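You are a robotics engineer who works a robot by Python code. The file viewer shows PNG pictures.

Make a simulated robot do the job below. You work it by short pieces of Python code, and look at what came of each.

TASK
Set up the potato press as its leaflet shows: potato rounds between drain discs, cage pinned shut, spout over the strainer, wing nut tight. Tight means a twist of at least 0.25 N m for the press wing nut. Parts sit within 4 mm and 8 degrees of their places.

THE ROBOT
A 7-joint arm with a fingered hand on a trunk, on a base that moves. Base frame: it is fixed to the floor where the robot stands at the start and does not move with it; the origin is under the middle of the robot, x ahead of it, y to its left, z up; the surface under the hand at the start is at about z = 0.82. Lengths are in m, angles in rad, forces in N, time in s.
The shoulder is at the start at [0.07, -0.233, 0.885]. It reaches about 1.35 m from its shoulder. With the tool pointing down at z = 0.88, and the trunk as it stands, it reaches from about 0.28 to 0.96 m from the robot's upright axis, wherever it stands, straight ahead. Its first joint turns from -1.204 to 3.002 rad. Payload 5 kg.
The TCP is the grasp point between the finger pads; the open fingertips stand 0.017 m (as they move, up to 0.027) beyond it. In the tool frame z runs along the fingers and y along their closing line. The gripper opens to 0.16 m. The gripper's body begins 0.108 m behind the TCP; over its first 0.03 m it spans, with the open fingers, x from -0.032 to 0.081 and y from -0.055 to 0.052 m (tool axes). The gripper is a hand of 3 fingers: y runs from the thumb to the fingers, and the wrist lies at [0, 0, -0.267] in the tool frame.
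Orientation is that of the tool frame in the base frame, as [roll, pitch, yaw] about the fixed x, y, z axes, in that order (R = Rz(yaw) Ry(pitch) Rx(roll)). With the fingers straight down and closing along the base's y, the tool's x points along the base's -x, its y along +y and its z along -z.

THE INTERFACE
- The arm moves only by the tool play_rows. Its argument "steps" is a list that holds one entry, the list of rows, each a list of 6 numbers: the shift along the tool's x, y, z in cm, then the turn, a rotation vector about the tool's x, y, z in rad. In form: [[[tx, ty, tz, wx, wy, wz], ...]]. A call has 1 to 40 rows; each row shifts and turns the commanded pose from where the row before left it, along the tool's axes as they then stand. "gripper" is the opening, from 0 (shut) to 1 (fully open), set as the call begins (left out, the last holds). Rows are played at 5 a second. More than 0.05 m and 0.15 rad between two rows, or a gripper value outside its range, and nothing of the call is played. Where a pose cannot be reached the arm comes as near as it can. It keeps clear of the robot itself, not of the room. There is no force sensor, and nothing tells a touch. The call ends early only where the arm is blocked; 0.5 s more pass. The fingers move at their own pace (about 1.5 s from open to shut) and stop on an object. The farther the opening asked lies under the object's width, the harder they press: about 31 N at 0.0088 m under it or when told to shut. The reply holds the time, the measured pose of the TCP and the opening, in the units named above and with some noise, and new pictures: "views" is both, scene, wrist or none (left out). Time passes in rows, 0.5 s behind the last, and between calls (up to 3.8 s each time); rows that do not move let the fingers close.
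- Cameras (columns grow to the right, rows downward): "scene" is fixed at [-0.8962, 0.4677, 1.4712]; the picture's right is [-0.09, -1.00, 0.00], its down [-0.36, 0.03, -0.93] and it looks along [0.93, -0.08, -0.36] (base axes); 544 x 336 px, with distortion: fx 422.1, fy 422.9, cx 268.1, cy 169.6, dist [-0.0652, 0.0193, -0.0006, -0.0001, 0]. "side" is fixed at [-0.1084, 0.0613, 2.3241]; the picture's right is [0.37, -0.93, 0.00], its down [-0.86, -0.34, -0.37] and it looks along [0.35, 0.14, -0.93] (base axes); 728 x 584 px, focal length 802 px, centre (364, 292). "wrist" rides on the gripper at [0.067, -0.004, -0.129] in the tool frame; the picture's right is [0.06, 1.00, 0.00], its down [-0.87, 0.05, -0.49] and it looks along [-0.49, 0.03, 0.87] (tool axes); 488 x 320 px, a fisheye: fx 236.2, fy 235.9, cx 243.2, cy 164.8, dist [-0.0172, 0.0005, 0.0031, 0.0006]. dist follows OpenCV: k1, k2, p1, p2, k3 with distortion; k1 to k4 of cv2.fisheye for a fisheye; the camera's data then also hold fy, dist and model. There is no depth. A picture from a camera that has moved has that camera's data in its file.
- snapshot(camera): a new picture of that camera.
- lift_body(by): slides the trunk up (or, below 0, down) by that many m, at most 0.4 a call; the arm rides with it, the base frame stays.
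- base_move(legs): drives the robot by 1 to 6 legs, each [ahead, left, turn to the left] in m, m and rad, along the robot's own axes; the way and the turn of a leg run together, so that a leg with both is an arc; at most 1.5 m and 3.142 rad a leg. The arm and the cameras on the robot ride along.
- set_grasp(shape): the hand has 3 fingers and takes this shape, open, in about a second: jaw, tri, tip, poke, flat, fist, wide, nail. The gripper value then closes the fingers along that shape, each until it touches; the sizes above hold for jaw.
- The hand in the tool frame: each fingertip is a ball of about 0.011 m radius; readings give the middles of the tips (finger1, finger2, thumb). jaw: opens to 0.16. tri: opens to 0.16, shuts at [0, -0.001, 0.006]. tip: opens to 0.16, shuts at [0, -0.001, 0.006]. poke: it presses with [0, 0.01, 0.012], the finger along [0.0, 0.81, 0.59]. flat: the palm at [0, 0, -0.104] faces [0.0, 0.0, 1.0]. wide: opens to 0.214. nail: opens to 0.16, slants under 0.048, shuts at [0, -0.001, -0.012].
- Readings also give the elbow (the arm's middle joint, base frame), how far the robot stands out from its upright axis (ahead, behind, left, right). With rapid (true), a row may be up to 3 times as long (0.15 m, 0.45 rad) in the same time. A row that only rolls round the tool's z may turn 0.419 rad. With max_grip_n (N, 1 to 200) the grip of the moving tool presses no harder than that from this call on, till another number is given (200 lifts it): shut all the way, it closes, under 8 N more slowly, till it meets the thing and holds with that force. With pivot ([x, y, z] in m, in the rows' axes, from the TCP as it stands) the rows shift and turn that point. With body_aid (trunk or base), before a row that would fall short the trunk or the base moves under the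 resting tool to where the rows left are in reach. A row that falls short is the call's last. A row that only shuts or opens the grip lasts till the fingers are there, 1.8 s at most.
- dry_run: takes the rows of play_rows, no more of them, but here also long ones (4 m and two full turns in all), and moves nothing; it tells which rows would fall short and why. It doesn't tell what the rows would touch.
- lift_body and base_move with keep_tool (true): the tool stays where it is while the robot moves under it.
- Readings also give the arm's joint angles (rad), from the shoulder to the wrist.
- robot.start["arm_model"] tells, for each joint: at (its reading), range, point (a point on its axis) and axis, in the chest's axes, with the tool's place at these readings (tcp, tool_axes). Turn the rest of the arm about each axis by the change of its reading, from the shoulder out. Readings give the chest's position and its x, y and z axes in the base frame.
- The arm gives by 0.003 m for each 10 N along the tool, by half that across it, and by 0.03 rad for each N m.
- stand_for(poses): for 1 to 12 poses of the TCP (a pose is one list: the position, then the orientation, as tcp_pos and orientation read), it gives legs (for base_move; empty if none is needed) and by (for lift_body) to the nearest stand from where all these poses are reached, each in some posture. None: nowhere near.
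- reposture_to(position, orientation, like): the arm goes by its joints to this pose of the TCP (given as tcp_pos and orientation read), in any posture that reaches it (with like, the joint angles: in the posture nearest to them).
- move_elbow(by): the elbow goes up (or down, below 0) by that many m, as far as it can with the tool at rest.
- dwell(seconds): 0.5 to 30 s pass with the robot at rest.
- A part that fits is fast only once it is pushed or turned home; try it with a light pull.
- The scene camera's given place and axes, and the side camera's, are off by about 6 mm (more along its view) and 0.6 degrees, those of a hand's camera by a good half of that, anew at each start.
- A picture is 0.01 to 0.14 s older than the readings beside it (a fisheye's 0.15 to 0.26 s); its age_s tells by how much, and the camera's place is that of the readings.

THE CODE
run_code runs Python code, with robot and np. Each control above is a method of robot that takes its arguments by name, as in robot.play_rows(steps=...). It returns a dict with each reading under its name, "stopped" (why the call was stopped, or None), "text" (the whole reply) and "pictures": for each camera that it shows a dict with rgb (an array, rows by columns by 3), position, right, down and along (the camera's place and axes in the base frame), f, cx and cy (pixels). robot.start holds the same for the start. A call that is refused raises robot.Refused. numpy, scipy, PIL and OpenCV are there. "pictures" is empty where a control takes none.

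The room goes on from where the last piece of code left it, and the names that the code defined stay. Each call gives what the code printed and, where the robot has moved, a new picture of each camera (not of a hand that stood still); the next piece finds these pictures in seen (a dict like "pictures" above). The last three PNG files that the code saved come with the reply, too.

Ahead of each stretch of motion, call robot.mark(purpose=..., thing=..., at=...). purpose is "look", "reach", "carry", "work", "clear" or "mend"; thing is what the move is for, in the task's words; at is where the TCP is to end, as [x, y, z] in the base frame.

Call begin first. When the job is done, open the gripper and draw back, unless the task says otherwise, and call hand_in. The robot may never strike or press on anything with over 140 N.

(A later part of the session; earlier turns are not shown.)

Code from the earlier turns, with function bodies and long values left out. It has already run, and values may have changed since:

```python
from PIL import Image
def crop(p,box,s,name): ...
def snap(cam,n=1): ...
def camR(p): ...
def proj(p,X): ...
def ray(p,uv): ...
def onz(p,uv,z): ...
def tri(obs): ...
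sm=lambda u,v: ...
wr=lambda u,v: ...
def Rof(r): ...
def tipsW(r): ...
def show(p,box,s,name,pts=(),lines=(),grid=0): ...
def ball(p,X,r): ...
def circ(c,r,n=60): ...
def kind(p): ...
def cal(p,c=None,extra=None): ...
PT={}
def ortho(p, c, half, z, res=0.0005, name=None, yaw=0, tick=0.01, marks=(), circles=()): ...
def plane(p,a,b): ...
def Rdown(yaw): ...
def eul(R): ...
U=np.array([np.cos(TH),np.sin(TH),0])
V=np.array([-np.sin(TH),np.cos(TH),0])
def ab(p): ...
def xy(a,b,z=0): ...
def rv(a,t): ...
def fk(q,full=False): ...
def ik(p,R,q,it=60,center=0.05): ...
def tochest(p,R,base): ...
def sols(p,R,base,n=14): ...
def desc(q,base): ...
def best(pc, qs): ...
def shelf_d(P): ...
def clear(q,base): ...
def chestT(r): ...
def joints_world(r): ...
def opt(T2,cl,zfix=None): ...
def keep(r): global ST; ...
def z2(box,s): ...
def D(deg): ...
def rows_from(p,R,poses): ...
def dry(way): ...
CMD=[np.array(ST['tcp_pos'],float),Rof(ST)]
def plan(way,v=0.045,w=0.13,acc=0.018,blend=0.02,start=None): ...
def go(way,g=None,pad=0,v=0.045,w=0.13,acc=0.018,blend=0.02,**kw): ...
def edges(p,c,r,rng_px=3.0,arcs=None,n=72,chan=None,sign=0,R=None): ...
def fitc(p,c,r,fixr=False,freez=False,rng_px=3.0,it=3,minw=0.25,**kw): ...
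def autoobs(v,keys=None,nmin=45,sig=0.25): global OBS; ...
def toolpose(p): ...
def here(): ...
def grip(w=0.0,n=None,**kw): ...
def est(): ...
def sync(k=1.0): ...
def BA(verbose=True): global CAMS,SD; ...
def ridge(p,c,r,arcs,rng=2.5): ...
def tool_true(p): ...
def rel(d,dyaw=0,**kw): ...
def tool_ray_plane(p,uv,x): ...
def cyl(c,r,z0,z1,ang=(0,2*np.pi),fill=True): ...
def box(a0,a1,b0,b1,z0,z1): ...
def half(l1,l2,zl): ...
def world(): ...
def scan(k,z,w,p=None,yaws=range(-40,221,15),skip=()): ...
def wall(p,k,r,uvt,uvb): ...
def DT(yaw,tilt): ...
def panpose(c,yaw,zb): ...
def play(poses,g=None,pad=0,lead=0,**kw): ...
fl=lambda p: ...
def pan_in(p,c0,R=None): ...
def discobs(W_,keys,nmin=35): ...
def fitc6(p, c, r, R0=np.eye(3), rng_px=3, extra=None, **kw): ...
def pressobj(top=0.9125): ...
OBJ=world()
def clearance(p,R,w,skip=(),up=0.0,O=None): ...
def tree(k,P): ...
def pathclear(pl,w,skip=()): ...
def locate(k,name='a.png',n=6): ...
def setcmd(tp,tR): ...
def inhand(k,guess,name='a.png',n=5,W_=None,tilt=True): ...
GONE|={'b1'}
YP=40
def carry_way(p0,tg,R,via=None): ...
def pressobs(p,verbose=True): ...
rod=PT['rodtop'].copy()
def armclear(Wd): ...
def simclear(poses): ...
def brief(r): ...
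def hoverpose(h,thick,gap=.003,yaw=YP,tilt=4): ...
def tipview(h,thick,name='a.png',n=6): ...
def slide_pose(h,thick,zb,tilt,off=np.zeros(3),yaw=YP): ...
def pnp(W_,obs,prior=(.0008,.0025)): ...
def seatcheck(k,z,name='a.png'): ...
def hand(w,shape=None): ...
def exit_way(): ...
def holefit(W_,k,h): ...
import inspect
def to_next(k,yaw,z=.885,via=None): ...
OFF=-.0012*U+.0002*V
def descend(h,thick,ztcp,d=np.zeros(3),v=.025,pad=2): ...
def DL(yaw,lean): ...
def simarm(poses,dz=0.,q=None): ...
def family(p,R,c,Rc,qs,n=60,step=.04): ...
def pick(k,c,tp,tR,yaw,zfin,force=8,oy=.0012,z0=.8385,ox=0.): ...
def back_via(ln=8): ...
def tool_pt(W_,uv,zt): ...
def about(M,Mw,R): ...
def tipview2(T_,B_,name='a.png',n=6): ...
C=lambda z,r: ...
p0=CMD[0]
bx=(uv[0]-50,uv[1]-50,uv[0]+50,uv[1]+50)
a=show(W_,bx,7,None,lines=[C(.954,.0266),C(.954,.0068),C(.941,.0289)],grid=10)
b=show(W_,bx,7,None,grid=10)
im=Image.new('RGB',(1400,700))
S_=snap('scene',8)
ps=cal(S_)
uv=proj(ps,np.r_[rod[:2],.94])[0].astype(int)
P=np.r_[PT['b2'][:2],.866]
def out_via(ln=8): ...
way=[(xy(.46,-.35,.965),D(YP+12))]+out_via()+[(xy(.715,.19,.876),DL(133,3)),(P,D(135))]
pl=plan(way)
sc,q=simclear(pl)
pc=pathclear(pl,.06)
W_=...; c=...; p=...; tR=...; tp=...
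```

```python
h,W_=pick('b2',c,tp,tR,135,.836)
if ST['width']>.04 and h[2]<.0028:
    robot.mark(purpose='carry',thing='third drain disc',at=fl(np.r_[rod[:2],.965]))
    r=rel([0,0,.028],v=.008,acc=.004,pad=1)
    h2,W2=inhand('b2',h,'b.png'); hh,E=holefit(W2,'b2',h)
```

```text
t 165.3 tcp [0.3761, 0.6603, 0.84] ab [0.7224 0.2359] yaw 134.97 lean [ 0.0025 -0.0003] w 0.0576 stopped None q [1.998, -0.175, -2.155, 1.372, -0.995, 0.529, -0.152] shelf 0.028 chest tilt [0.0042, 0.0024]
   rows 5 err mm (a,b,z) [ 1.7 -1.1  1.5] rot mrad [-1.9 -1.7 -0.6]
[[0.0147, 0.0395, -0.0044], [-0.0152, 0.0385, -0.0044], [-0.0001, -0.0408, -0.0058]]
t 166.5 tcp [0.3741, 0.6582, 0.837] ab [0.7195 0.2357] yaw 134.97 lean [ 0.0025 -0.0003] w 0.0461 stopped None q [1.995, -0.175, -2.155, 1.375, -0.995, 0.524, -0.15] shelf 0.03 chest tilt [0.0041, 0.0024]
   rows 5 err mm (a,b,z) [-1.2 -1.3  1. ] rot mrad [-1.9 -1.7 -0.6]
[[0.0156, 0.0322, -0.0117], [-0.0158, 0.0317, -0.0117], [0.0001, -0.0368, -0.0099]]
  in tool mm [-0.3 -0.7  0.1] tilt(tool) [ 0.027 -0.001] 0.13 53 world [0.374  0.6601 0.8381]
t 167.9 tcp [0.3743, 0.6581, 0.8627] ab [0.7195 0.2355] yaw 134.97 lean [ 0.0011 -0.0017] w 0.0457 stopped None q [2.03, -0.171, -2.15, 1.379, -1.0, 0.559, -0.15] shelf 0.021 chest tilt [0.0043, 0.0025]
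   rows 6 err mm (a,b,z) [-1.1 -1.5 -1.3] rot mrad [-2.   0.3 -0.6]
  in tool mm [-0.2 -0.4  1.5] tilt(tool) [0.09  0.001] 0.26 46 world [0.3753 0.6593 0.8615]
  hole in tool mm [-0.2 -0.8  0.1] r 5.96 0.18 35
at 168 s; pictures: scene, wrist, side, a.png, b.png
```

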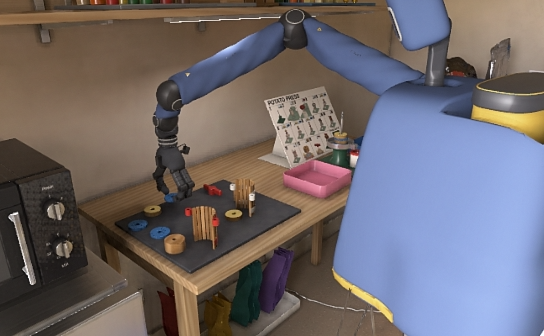

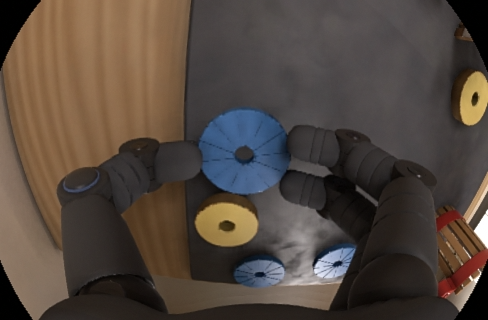

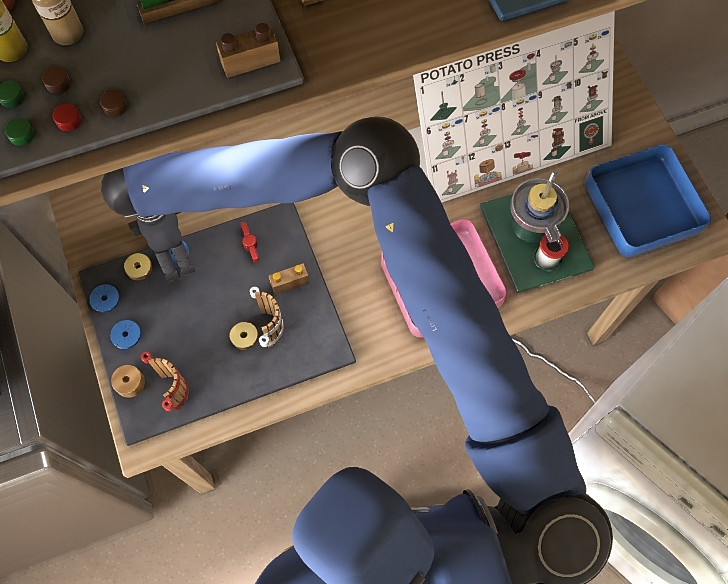

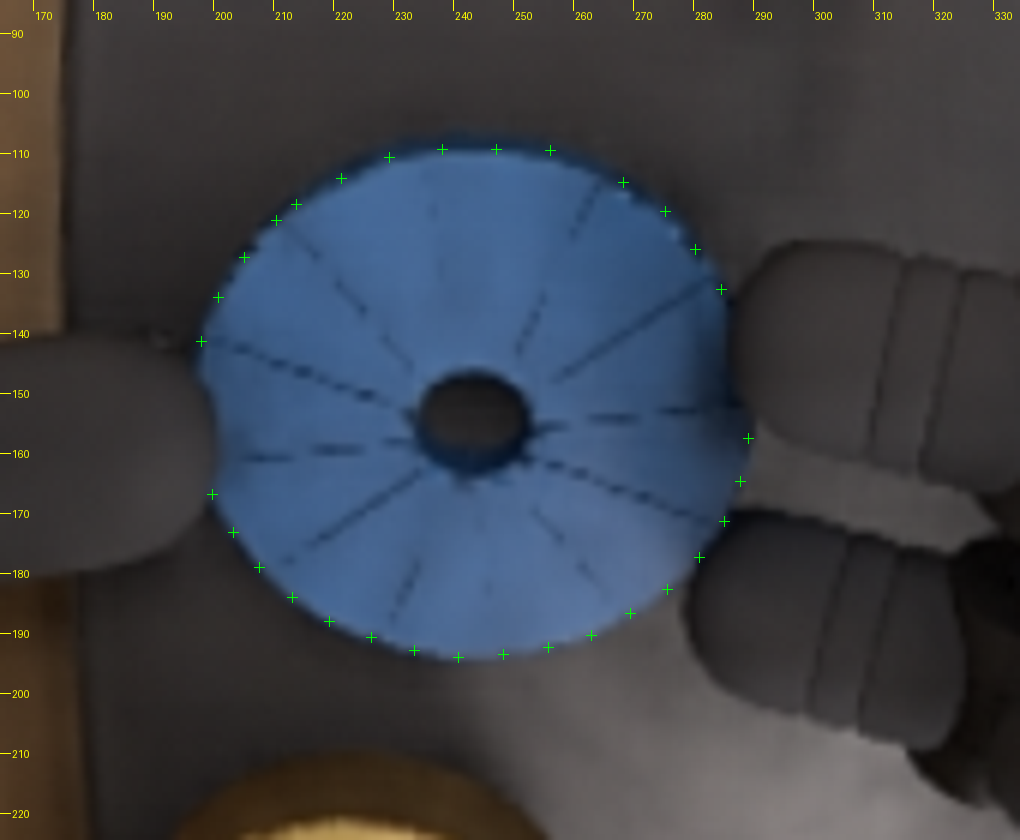

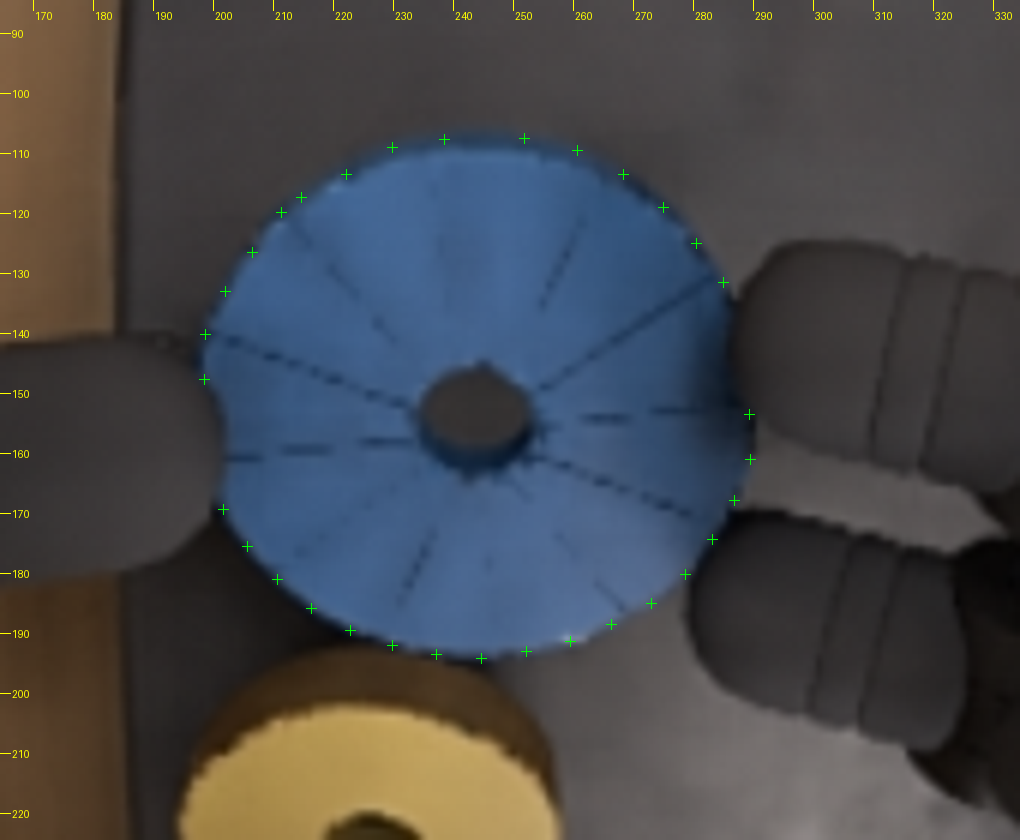

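```python
GONE.add('b2'); hb=np.array([-.0003,-.0004,.0003])
tg,Rh=hoverpose(hb,.0068,.003); tg=tg+OFF
def back_via(ln=8): return [(xy(.708,.10,.884),DL(120,ln)),(xy(.69,-.03,.895),DL(108,ln)),(xy(.55,-.18,.975),DL(80,ln*.7))]
way=carry_way(CMD[0],tg,Rh,[(xy(.715,.19,.876),DL(133,3))]+back_via())
pl=plan(way,blend=.015); sc,q=simclear(pl); pc=pathclear(pl,.046); print(len(pl),sc,pc)
if sc.min()>=.010 and min(c[0] for c in pc)>.012:
    r=play(pl,pad=3)
    W_,p,tp,tR=tipview(hb,.0068)
```

```text
20 [0.017 0.012 0.011 0.014 0.017 0.023 0.029 0.036 0.044 0.051 0.057 0.058 0.053 0.052 0.053 0.054 0.049 0.043 0.026 0.015] [(0.0504, 'y4'), (0.0645, 'nut'), (0.0343, 'nut'), (0.0245, 'nut'), (0.027, 'nut'), (0.0293, 'pin2'), (0.029, 'pin2'), (0.0344, 'pin2'), (0.0494, 'pin2'), (0.0785, 'pin2'), (0.0843, 'pink'), (0.0967, 'pink'), (0.1151, 'pink'), (0.1213, 'rod'), (0.0909, 'rod'), (0.069, 'rod'), (0.0396, 'rod'), (0.0248, 'rod'), (0.019, 'rod'), (0.0216, 'rod')]
t 173.3 tcp [0.7127, 0.0105, 1.0606] ab [ 0.5346 -0.4714] yaw 40.2 lean [0.0536 0.0419] w 0.0457 stopped None q [2.553, 1.004, -2.346, 1.927, -1.457, 0.426, 0.691] shelf 0.015 chest tilt [0.0058, -0.0023]
   rows 23 err mm (a,b,z) [ 0.4 -0.3  1. ] rot mrad [-2.5  1.9  3.3]
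pnp [-1.1  0.1 -0.1  0.1 -2.7 -0.2] [[-0.2, 0.1], [0.1, -0.1]]
tcp [0.7139 0.0106 1.0614] hole-rod mm (a,b,z of underside) [ 0.1 -0.9  5.7]
ideal tip px [244.1876 145.7086] map tip px [245.5181 145.5876]
at 173 s; pictures: scene, wrist, side, a.png
```

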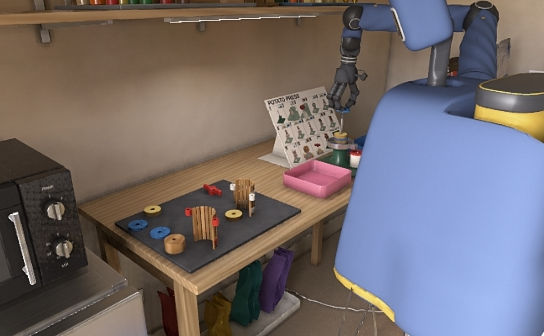

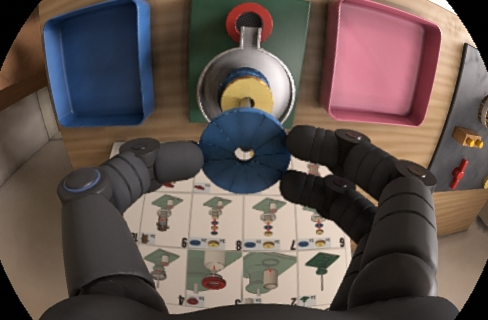

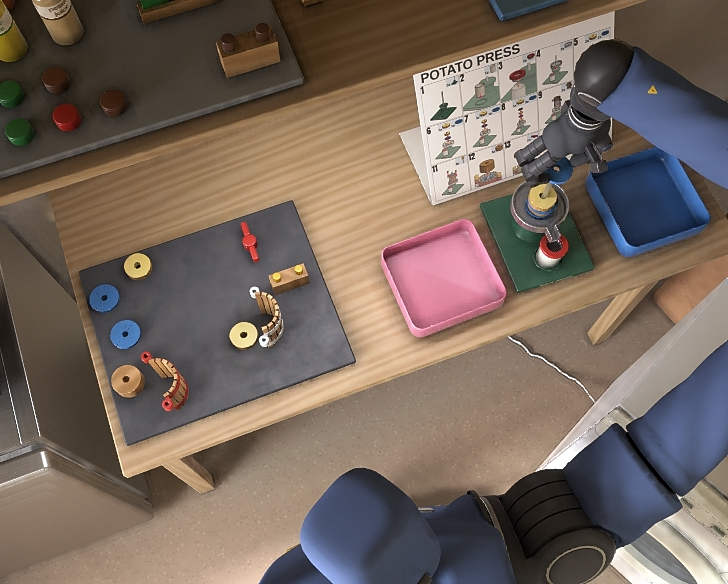

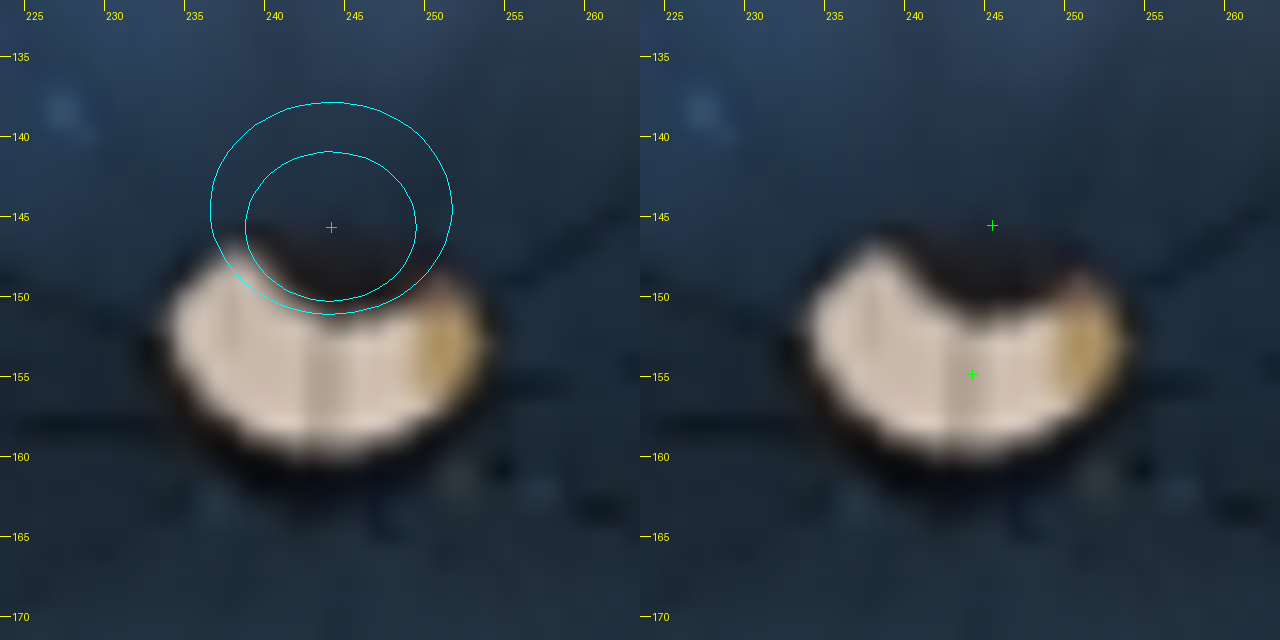

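```python
def thread(h,thick,d,gap,ztcp,d2=np.zeros(3)):
    R=CMD[1]; w0=(CMD[0]+d+[0,0,-min(.003,gap/2)],R); m=h+[0,0,thick/2]
    pl=[w0]; z=w0[0][2]; zt=CMD[0][2]-gap-thick-.006
    n=int(np.ceil((z-zt)/.006)); pl+=[(np.r_[w0[0][:2],z+(zt-z)*(i+1)/n],R) for i in range(n)]
    b=w0[0]+R@m; R0=D(YP); q=b+d2-R0@m; zmid=max(zt-.04,ztcp+.012)
    pl+=plan([(np.r_[q[:2],zmid],R0),(np.r_[q[:2],ztcp],R0)],v=.02,acc=.007,blend=0,start=pl[-1])
    sc,_=simclear(pl); assert sc.min()>=.010,sc
    return play(pl,pad=2)
r=thread(hb,.0068,.0009*V,.0057,.964,-.0004*V)
W_=snap('wrist',4); show(W_,(150,40,340,240),4,'a.png',grid=10); print(ST['fingertips'])
```

```text
t 175.9 tcp [0.713, 0.0114, 0.9665] ab [ 0.5354 -0.471 ] yaw 40.26 lean [0.0047 0.0006] w 0.0456 stopped None q [2.423, 1.004, -2.381, 1.939, -1.372, 0.361, 0.719] shelf 0.05 chest tilt [0.0058, -0.0023]
   rows 12 err mm (a,b,z) [ 0.9 -0.3  2.5] rot mrad [-2.7 -3.9  4.5]
[[0.0156, 0.0322, -0.0117], [-0.0153, 0.0313, -0.0104], [0.0001, -0.0363, -0.0124]]
at 176 s; pictures: scene, wrist, side, a.png
```

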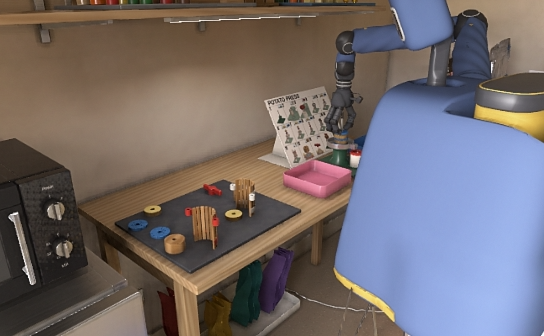

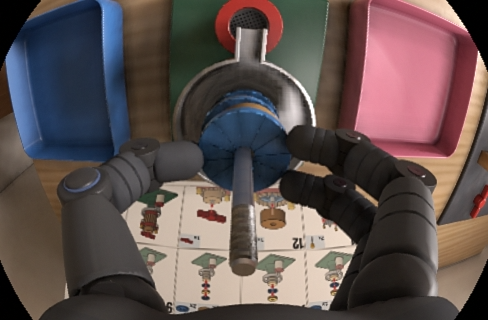

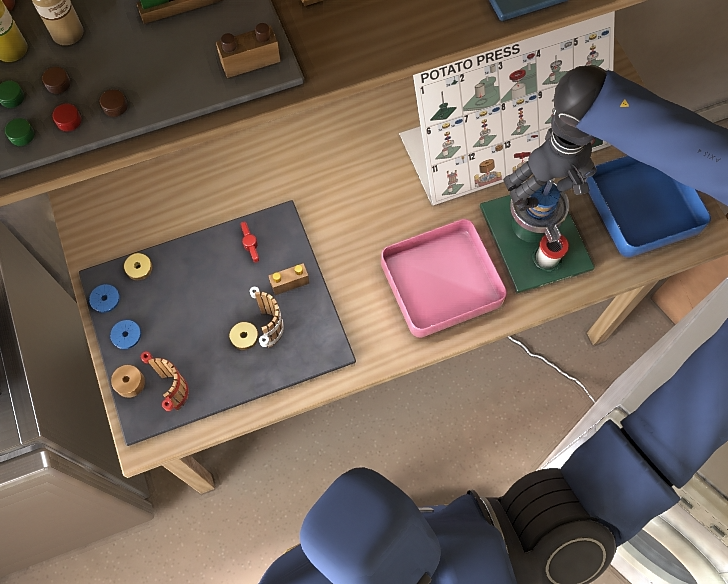

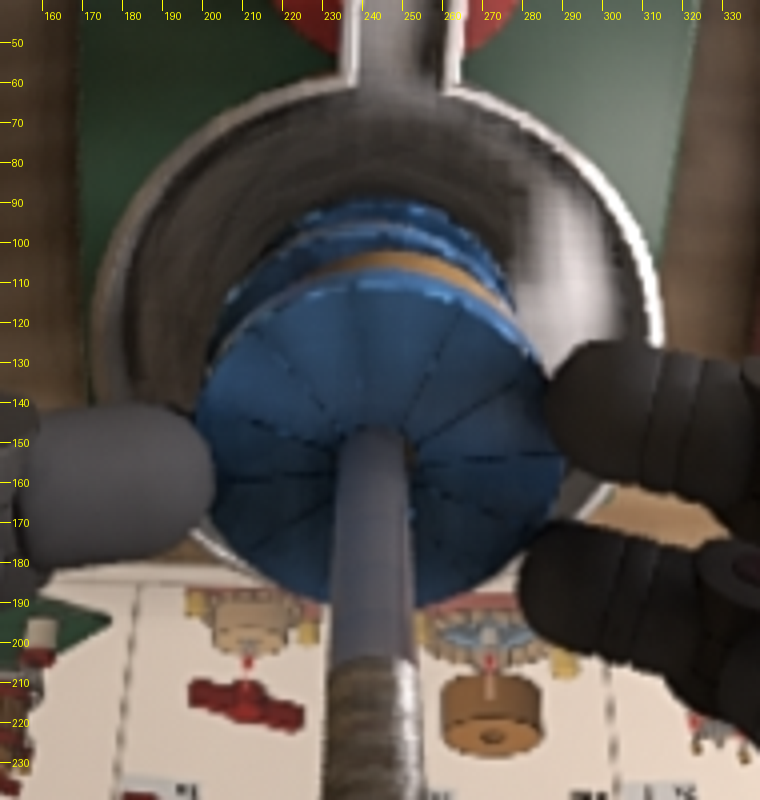

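```python
robot.mark(purpose='clear',thing='third drain disc',at=fl(CMD[0]))
r=play([],g=.060,pad=3)
W_=seatcheck('b2',.962)
OBJ.update(pressobj(.963)); sync(.7)
for k in ['y4','b4','b3']: scan(k,.838,.058,yaws=range(-20,200,10))
```

```text
t 177.7 tcp [0.7132, 0.0116, 0.9665] ab [ 0.5357 -0.4709] yaw 40.26 lean [0.0063 0.0019] w 0.0597 stopped None q [2.423, 1.004, -2.381, 1.939, -1.372, 0.36, 0.719] shelf 0.05 chest tilt [0.0059, -0.0022]
   rows 3 err mm (a,b,z) [ 1.2 -0.3  2.5] rot mrad [-2.8 -5.9  4.5]
seated at [0.7151 0.0118 0.9634] expected z 0.962 0.21 48
y4 -20:44b3 -10:37b3 0:30b3 10:23b3 20:16b3 30:9b3 40:5b3 50:3b3 60:3b3 70:6b3 80:3b3 90:3b3 100:5b3 110:10b3 120:16b3 130:23b3 140:30b3 150:37b3 160:44b3 170:52b3 180:45b3 190:38b3
b4 -20:1red -10:4b3 0:7b3 10:12b3 20:19b3 30:26b3 40:33red 50:27red 60:25red 70:20block 80:10block 90:1block 100:-4block 110:-6block 120:-3block 130:-5block 140:-6block 150:-2block 160:6block 170:10red 180:13red 190:21red
b3 -20:8b4 -10:12b4 0:18b4 10:26b4 20:31y4 30:22y4 40:14y4 50:8y4 60:4y4 70:2y4 80:4y4 90:8y4 100:13b4 110:7b4 120:4b4 130:3b4 140:4b4 150:4b4 160:3b4 170:3b4 180:7b4 190:12b4
at 178 s; pictures: scene, wrist, side, a.png
```

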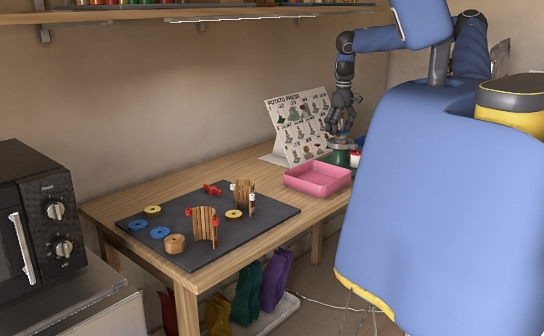

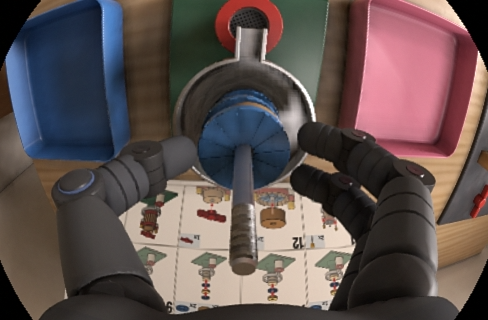

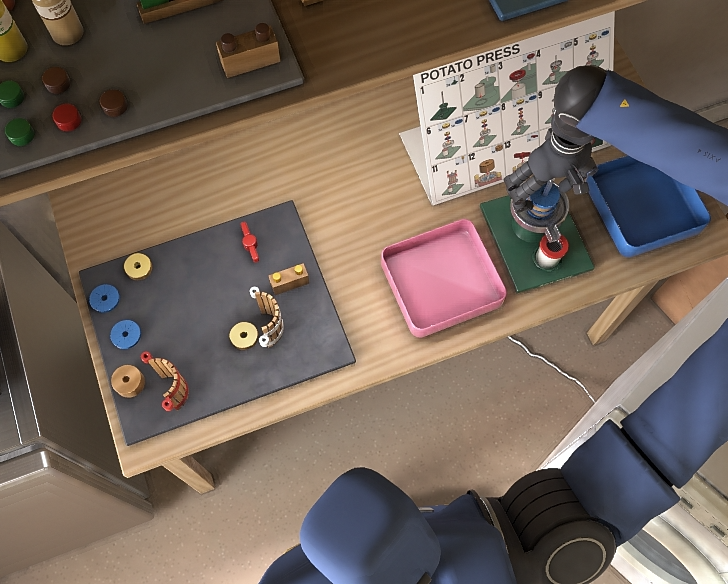

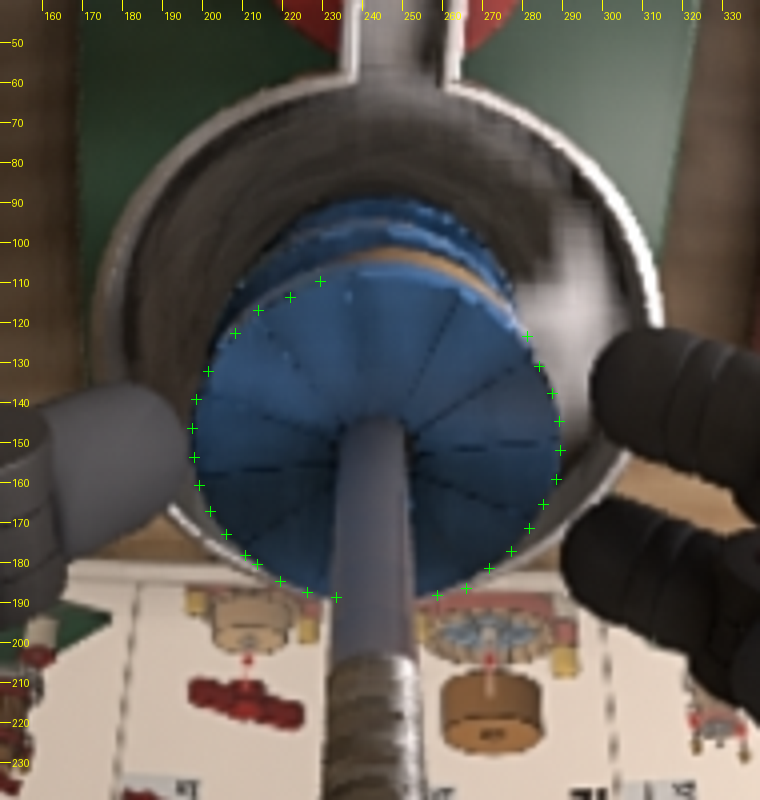

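```python
def exit_way():
    p=CMD[0]; z=max(p[2]+.016,.965)
    return [(np.r_[(p-.022*U)[:2],p[2]+.011],CMD[1]),(xy(.468,-.465,z),D(YP+2)),(xy(.46,-.33,z),D(YP+5))]
def out_via2(yw,ln=8): return [(xy(.56,-.17,.94),DL(.7*40+.3*yw,ln)),(xy(.69,-.03,.890),DL(.4*40+.6*yw,ln)),(xy(.705,.11,.884),DL(.2*40+.8*yw,ln))]
P=np.r_[PT['y4'][:2],.872]
way=exit_way()+out_via2(15)+[(xy(.72,.26,.876),DL(15,3)),(P,D(15))]; pl=plan(way); sc,q=simclear(pl); pc=pathclear(pl,.06); print(len(pl),sc[-12:],q); print(pc)
if sc.min()>=.011 and min(c[0] for c in pc[2:])>.013:
    robot.mark(purpose='reach',thing='third potato round',at=fl(PT['y4']))
    r=play(pl,pad=2)
    W_,p,tp,tR,c=locate('y4'); Y4V=W_
```

```text
23 [0.057 0.047 0.038 0.032 0.028 0.024 0.023 0.024 0.028 0.037 0.047 0.053] [ 1.9338 -0.2898 -2.0239  1.1492 -1.1964  0.54    1.8268]
[(0.003, 'stack'), (0.009, 'stack'), (0.027, 'stack'), (0.0366, 'stack'), (0.053, 'rod'), (0.072, 'rod'), (0.0889, 'panP'), (0.0793, 'pink'), (0.0696, 'pink'), (0.0601, 'pink'), (0.0492, 'pink'), (0.0456, 'pink'), (0.0538, 'holder'), (0.0558, 'holder'), (0.0327, 'nut'), (0.0226, 'nut'), (0.0222, 'nut'), (0.0172, 'nut'), (0.0177, 'nut'), (0.0334, 'y4'), (0.0228, 'y4'), (0.0203, 'y4'), (0.0201, 'y4')]
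t 183.6 tcp [0.3295, 0.7233, 0.8693] ab [0.7302 0.3139] yaw 14.87 lean [-0.0031 -0.0002] w 0.0597 stopped None q [1.923, -0.272, -2.005, 1.159, -1.208, 0.518, 1.82] shelf 0.052 chest tilt [0.0041, 0.0029]
   rows 25 err mm (a,b,z) [ 3.3  0.  -2.7] rot mrad [ 1.9  2.4 -2.2]
y4 shift from map mm [2.3 0.7] 0.34 50
pnp [ 0.1 -1.6 -1.5  2.6  0.3  0.5] [[0.2, -0.1], [-0.1, -0.0]]
  fit [0.327  0.7211 0.8436] r 26.65 0.34 49 freez [0.3269 0.7211 0.8439] tcp [0.3285 0.722  0.8714] read [0.3295, 0.7233, 0.8693] in tool [ 0.0015 -0.0005  0.0278]
at 184 s; pictures: scene, wrist, side, a.png
```

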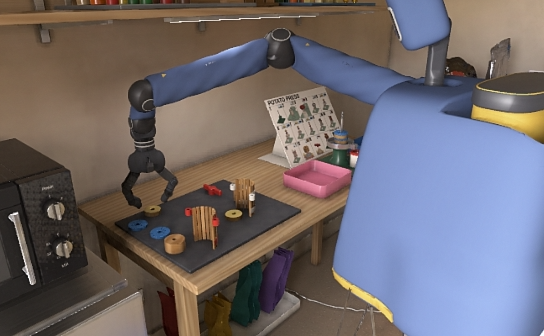

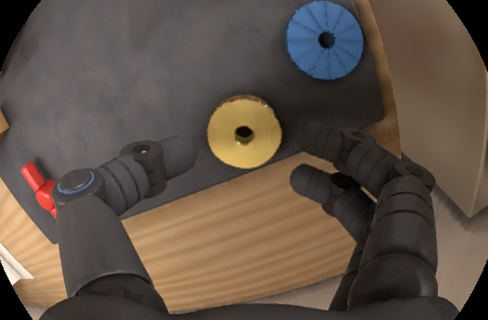

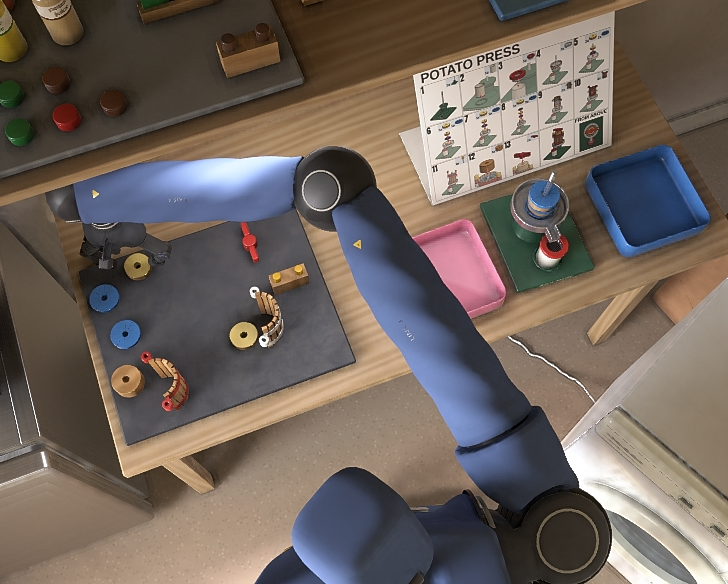

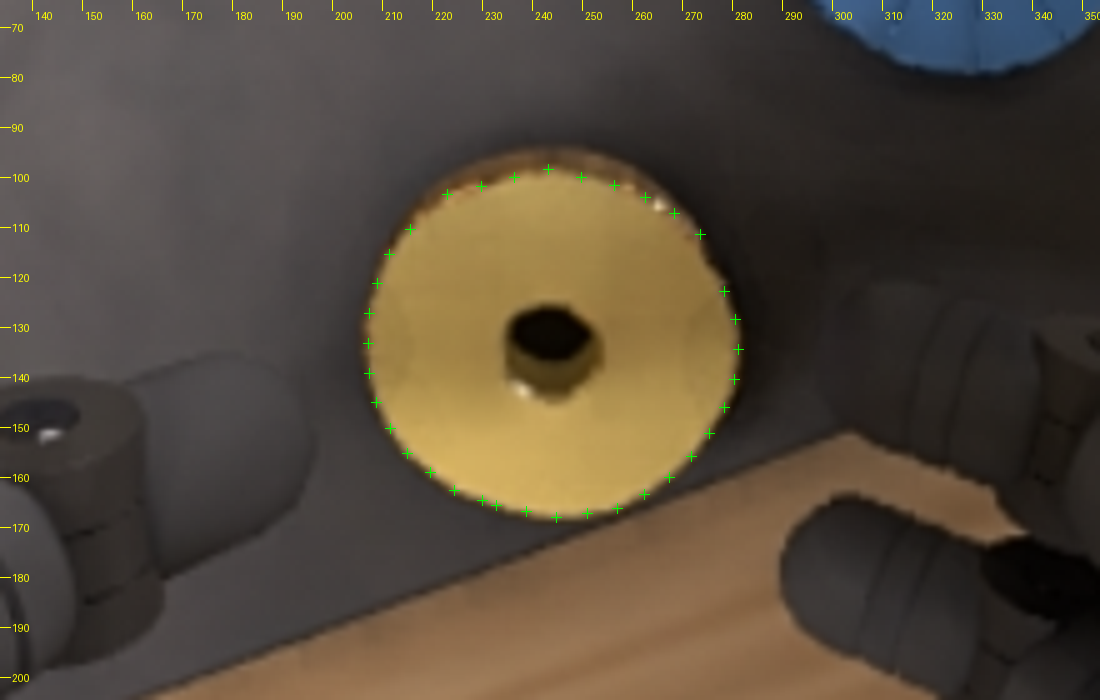

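```python
h,W_=pick('y4',c,tp,tR,15,.8405,z0=.8435)
hh,E=holefit(W_,'y4',h)
if ST['width']>.04 and h[2]<0:
    robot.mark(purpose='carry',thing='third potato round',at=fl(np.r_[rod[:2],.975]))
    r=rel([0,0,.03],v=.012,acc=.006,pad=1)
    h2,W2=inhand('y4',h,'b.png'); hh,E=holefit(W2,'y4',h)
```

```text
t 184.7 tcp [0.3266, 0.7191, 0.8424] ab [0.7253 0.3127] yaw 14.87 lean [-0.0031 -0.0002] w 0.0597 stopped None q [1.902, -0.271, -2.025, 1.18, -1.178, 0.497, 1.845] shelf 0.062 chest tilt [0.004, 0.003]
   rows 5 err mm (a,b,z) [-1.1 -0.1 -1.1] rot mrad [ 1.9  2.4 -2.2]
[[0.0147, 0.0409, -0.0029], [-0.0153, 0.0408, -0.0025], [0.0003, -0.041, -0.0048]]
t 186.1 tcp [0.3276, 0.7187, 0.8402] ab [0.7257 0.3117] yaw 14.87 lean [-0.0025 -0.0023] w 0.0445 stopped None q [1.899, -0.271, -2.025, 1.18, -1.178, 0.494, 1.845] shelf 0.063 chest tilt [0.004, 0.0029]
   rows 5 err mm (a,b,z) [-0.7 -1.1 -0.3] rot mrad [-0.   3.4 -2.2]
[[0.0155, 0.0306, -0.0128], [-0.0152, 0.0319, -0.0117], [0.0003, -0.0366, -0.0109]]
  in tool mm [-0.6 -0.9 -1.8] tilt(tool) [ 0.035 -0.03 ] 0.23 43 world [0.3293 0.7169 0.8422]
  hole in tool mm [-0.6 -0.8 -1.8] r 6.76 0.28 29
t 187.3 tcp [0.3281, 0.7201, 0.8684] ab [0.727  0.3124] yaw 14.87 lean [-0.0031 -0.0002] w 0.0437 stopped None q [1.929, -0.267, -2.005, 1.175, -1.203, 0.518, 1.831] shelf 0.052 chest tilt [0.004, 0.003]
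   rows 5 err mm (a,b,z) [ 0.6 -0.4 -2.1] rot mrad [ 1.9  2.4 -2.2]
  in tool mm [-0.9 -1.5  0.3] tilt(tool) [ 0.049 -0.063] 0.25 39 world [0.3292 0.7188 0.8692]
  hole in tool mm [-0.  -1.8 -1.8] r 6.91 0.31 38
at 187 s; pictures: scene, wrist, side, a.png, b.png
```

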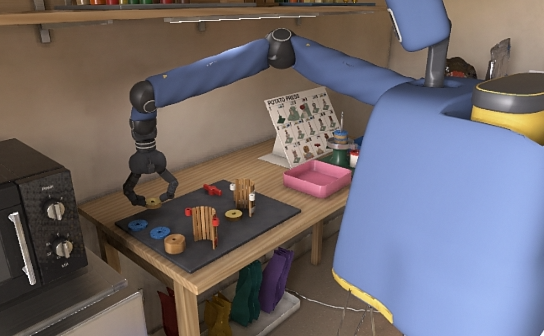

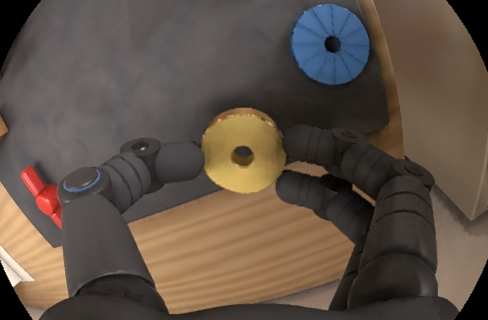

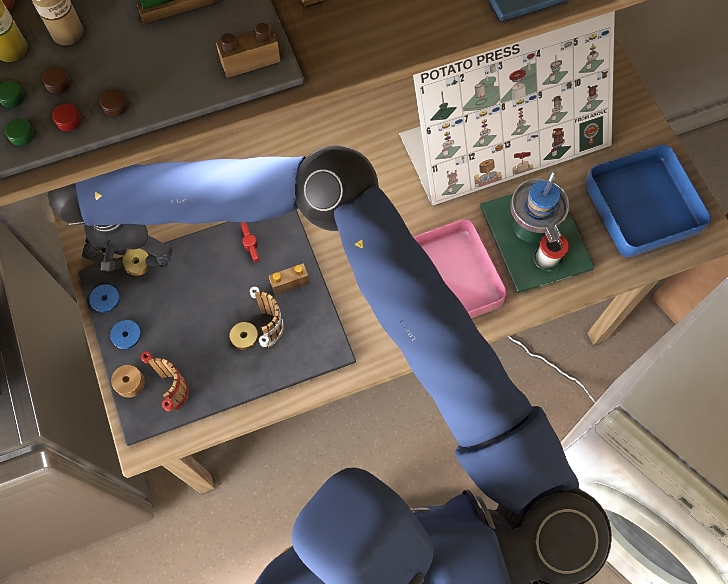

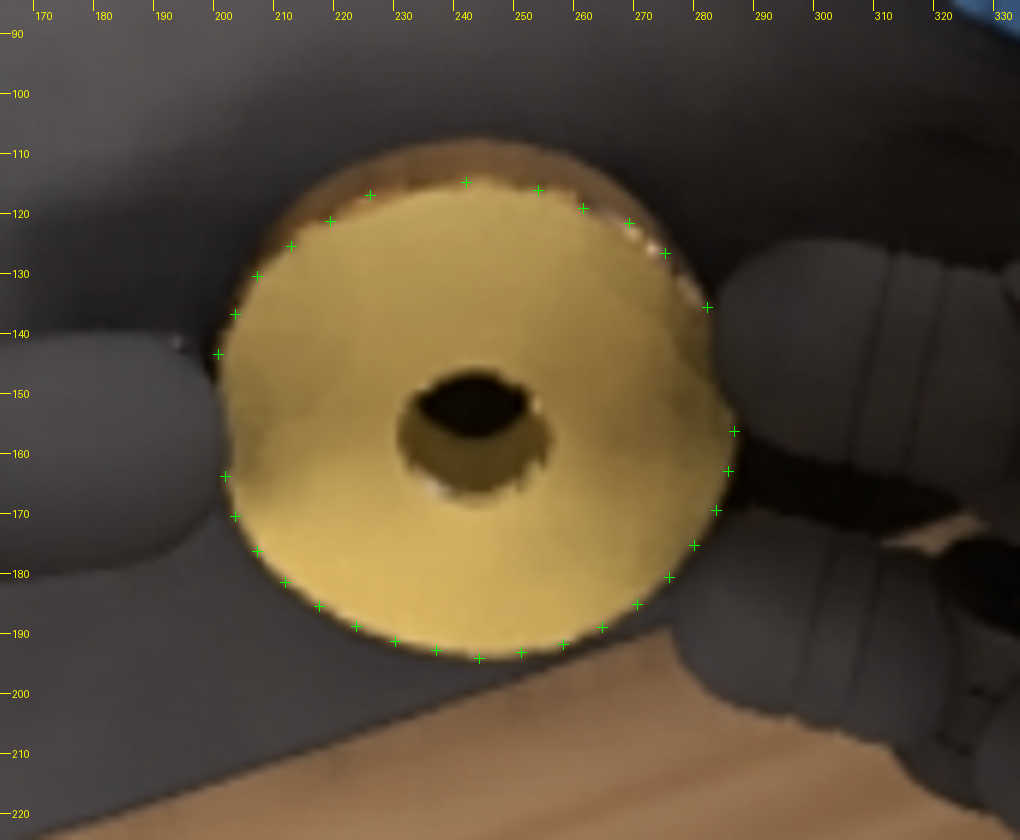

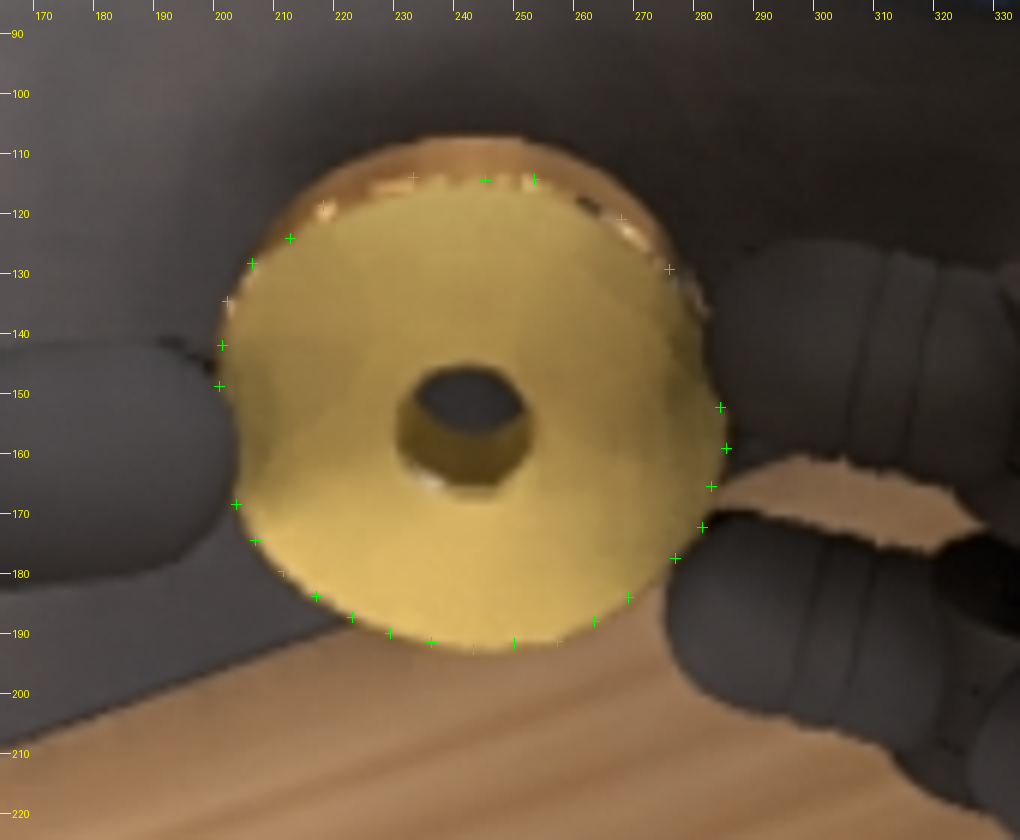

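```python
GONE.add('y4'); hy=np.array([-.0002,-.0013,-.0015]); TH=.014
tg,Rh=hoverpose(hy,TH,.003); tg=tg+OFF
def back_via2(yw,ln=8): return [(xy(.705,.12,.889),DL(.2*40+.8*yw,ln)),(xy(.685,-.03,.90),DL(.4*40+.6*yw,ln)),(xy(.55,-.18,.98),DL(.7*40+.3*yw,ln*.7))]
def carry_way(p0,tg,R,via=None): return (via or [])+[(xy(.485,-.33,tg[2]-.005),DT(YP+3,1.5)),(tg-.025*U+.035*V+[0,0,.006],R),(tg+[0,0,.006],R),(tg+[0,0,.001],R)]
way=carry_way(CMD[0],tg,Rh,back_via2(15))
pl=plan(way,blend=.015); sc,q=simclear(pl); pc=pathclear(pl,.046); print(len(pl),sc,pc)
if sc.min()>=.010 and min(c[0] for c in pc)>.012:
    r=play(pl,pad=3)
    W_,p,tp,tR=tipview(hy,TH)
```

```text
22 [0.045 0.035 0.026 0.022 0.021 0.023 0.027 0.032 0.037 0.042 0.047 0.051 0.054 0.054 0.052 0.054 0.058 0.06  0.053 0.044 0.026 0.015] [(0.0459, 'b3'), (0.0568, 'b3'), (0.0647, 'nut'), (0.039, 'nut'), (0.03, 'nut'), (0.0312, 'nut'), (0.0368, 'nut'), (0.0396, 'nut'), (0.0571, 'nut'), (0.063, 'pin2'), (0.0652, 'pin2'), (0.076, 'pink'), (0.0899, 'pink'), (0.1066, 'pink'), (0.1243, 'pink'), (0.1174, 'rod'), (0.0953, 'rod'), (0.0742, 'rod'), (0.0454, 'rod'), (0.0291, 'rod'), (0.0235, 'rod'), (0.0253, 'rod')]
t 192.9 tcp [0.7098, 0.0081, 1.0665] ab [ 0.5309 -0.4713] yaw 40.08 lean [0.054 0.046] w 0.0437 stopped None q [2.567, 1.004, -2.353, 1.936, -1.457, 0.431, 0.696] shelf 0.019 chest tilt [0.0057, -0.0023]
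   rows 25 err mm (a,b,z) [-3.2 -1.   1.5] rot mrad [ 0.4 -1.2  1.5]
pnp [-0.8  0.7  0.2 -2.1 -2.1 -0.1] [[-0.2, 0.1], [0.1, 0.0]]
tcp [0.7111 0.0087 1.067 ] hole-rod mm (a,b,z of underside) [-2.9 -1.4  6. ]
ideal tip px [242.7968 141.9396] map tip px [244.7122 145.7706]
at 193 s; pictures: scene, wrist, side, a.png
```

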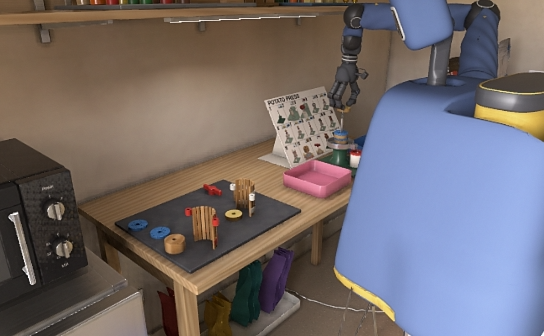

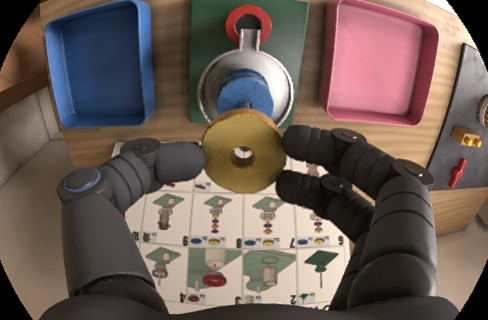

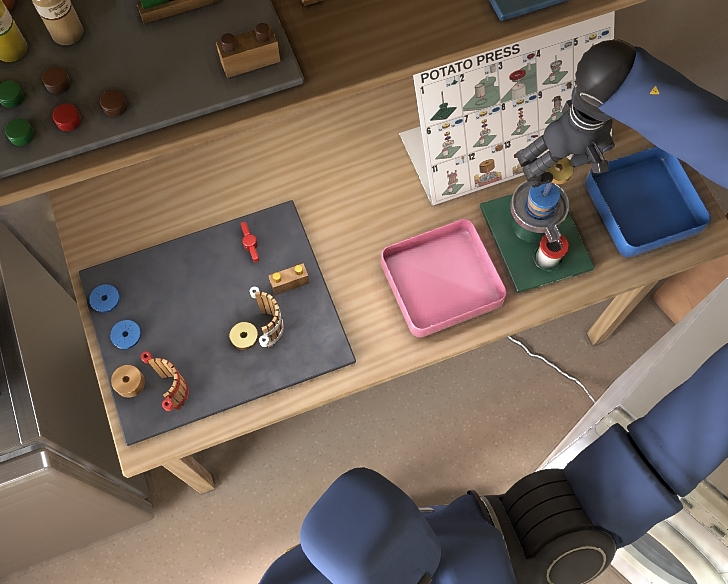

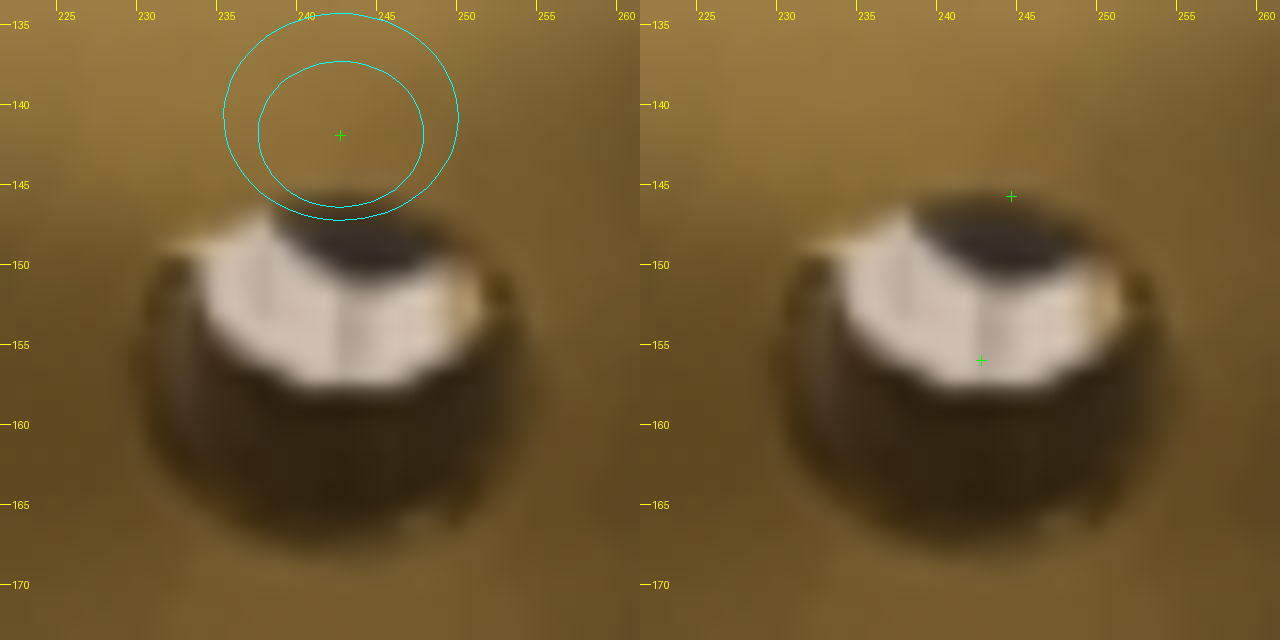

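```python
r=thread(hy,TH,.0023*U+.0010*V,.006,.9775,-.0005*V-.0004*U)
W_=snap('wrist',4); show(W_,(150,40,340,240),4,'a.png',grid=10); print(ST['fingertips'])
```

```text
t 195.4 tcp [0.7106, 0.0115, 0.9788] ab [ 0.5337 -0.4693] yaw 40.08 lean [-0.0014 -0.0046] w 0.0434 stopped None q [2.447, 0.991, -2.395, 1.934, -1.381, 0.386, 0.716] shelf 0.039 chest tilt [0.006, -0.0021]
   rows 12 err mm (a,b,z) [-2.6  0.5  1.3] rot mrad [-2.4  4.1  1.5]
[[0.015, 0.0294, -0.0118], [-0.0147, 0.0303, -0.0115], [0.0003, -0.035, -0.0126]]
at 195 s; pictures: scene, wrist, side, a.png
```

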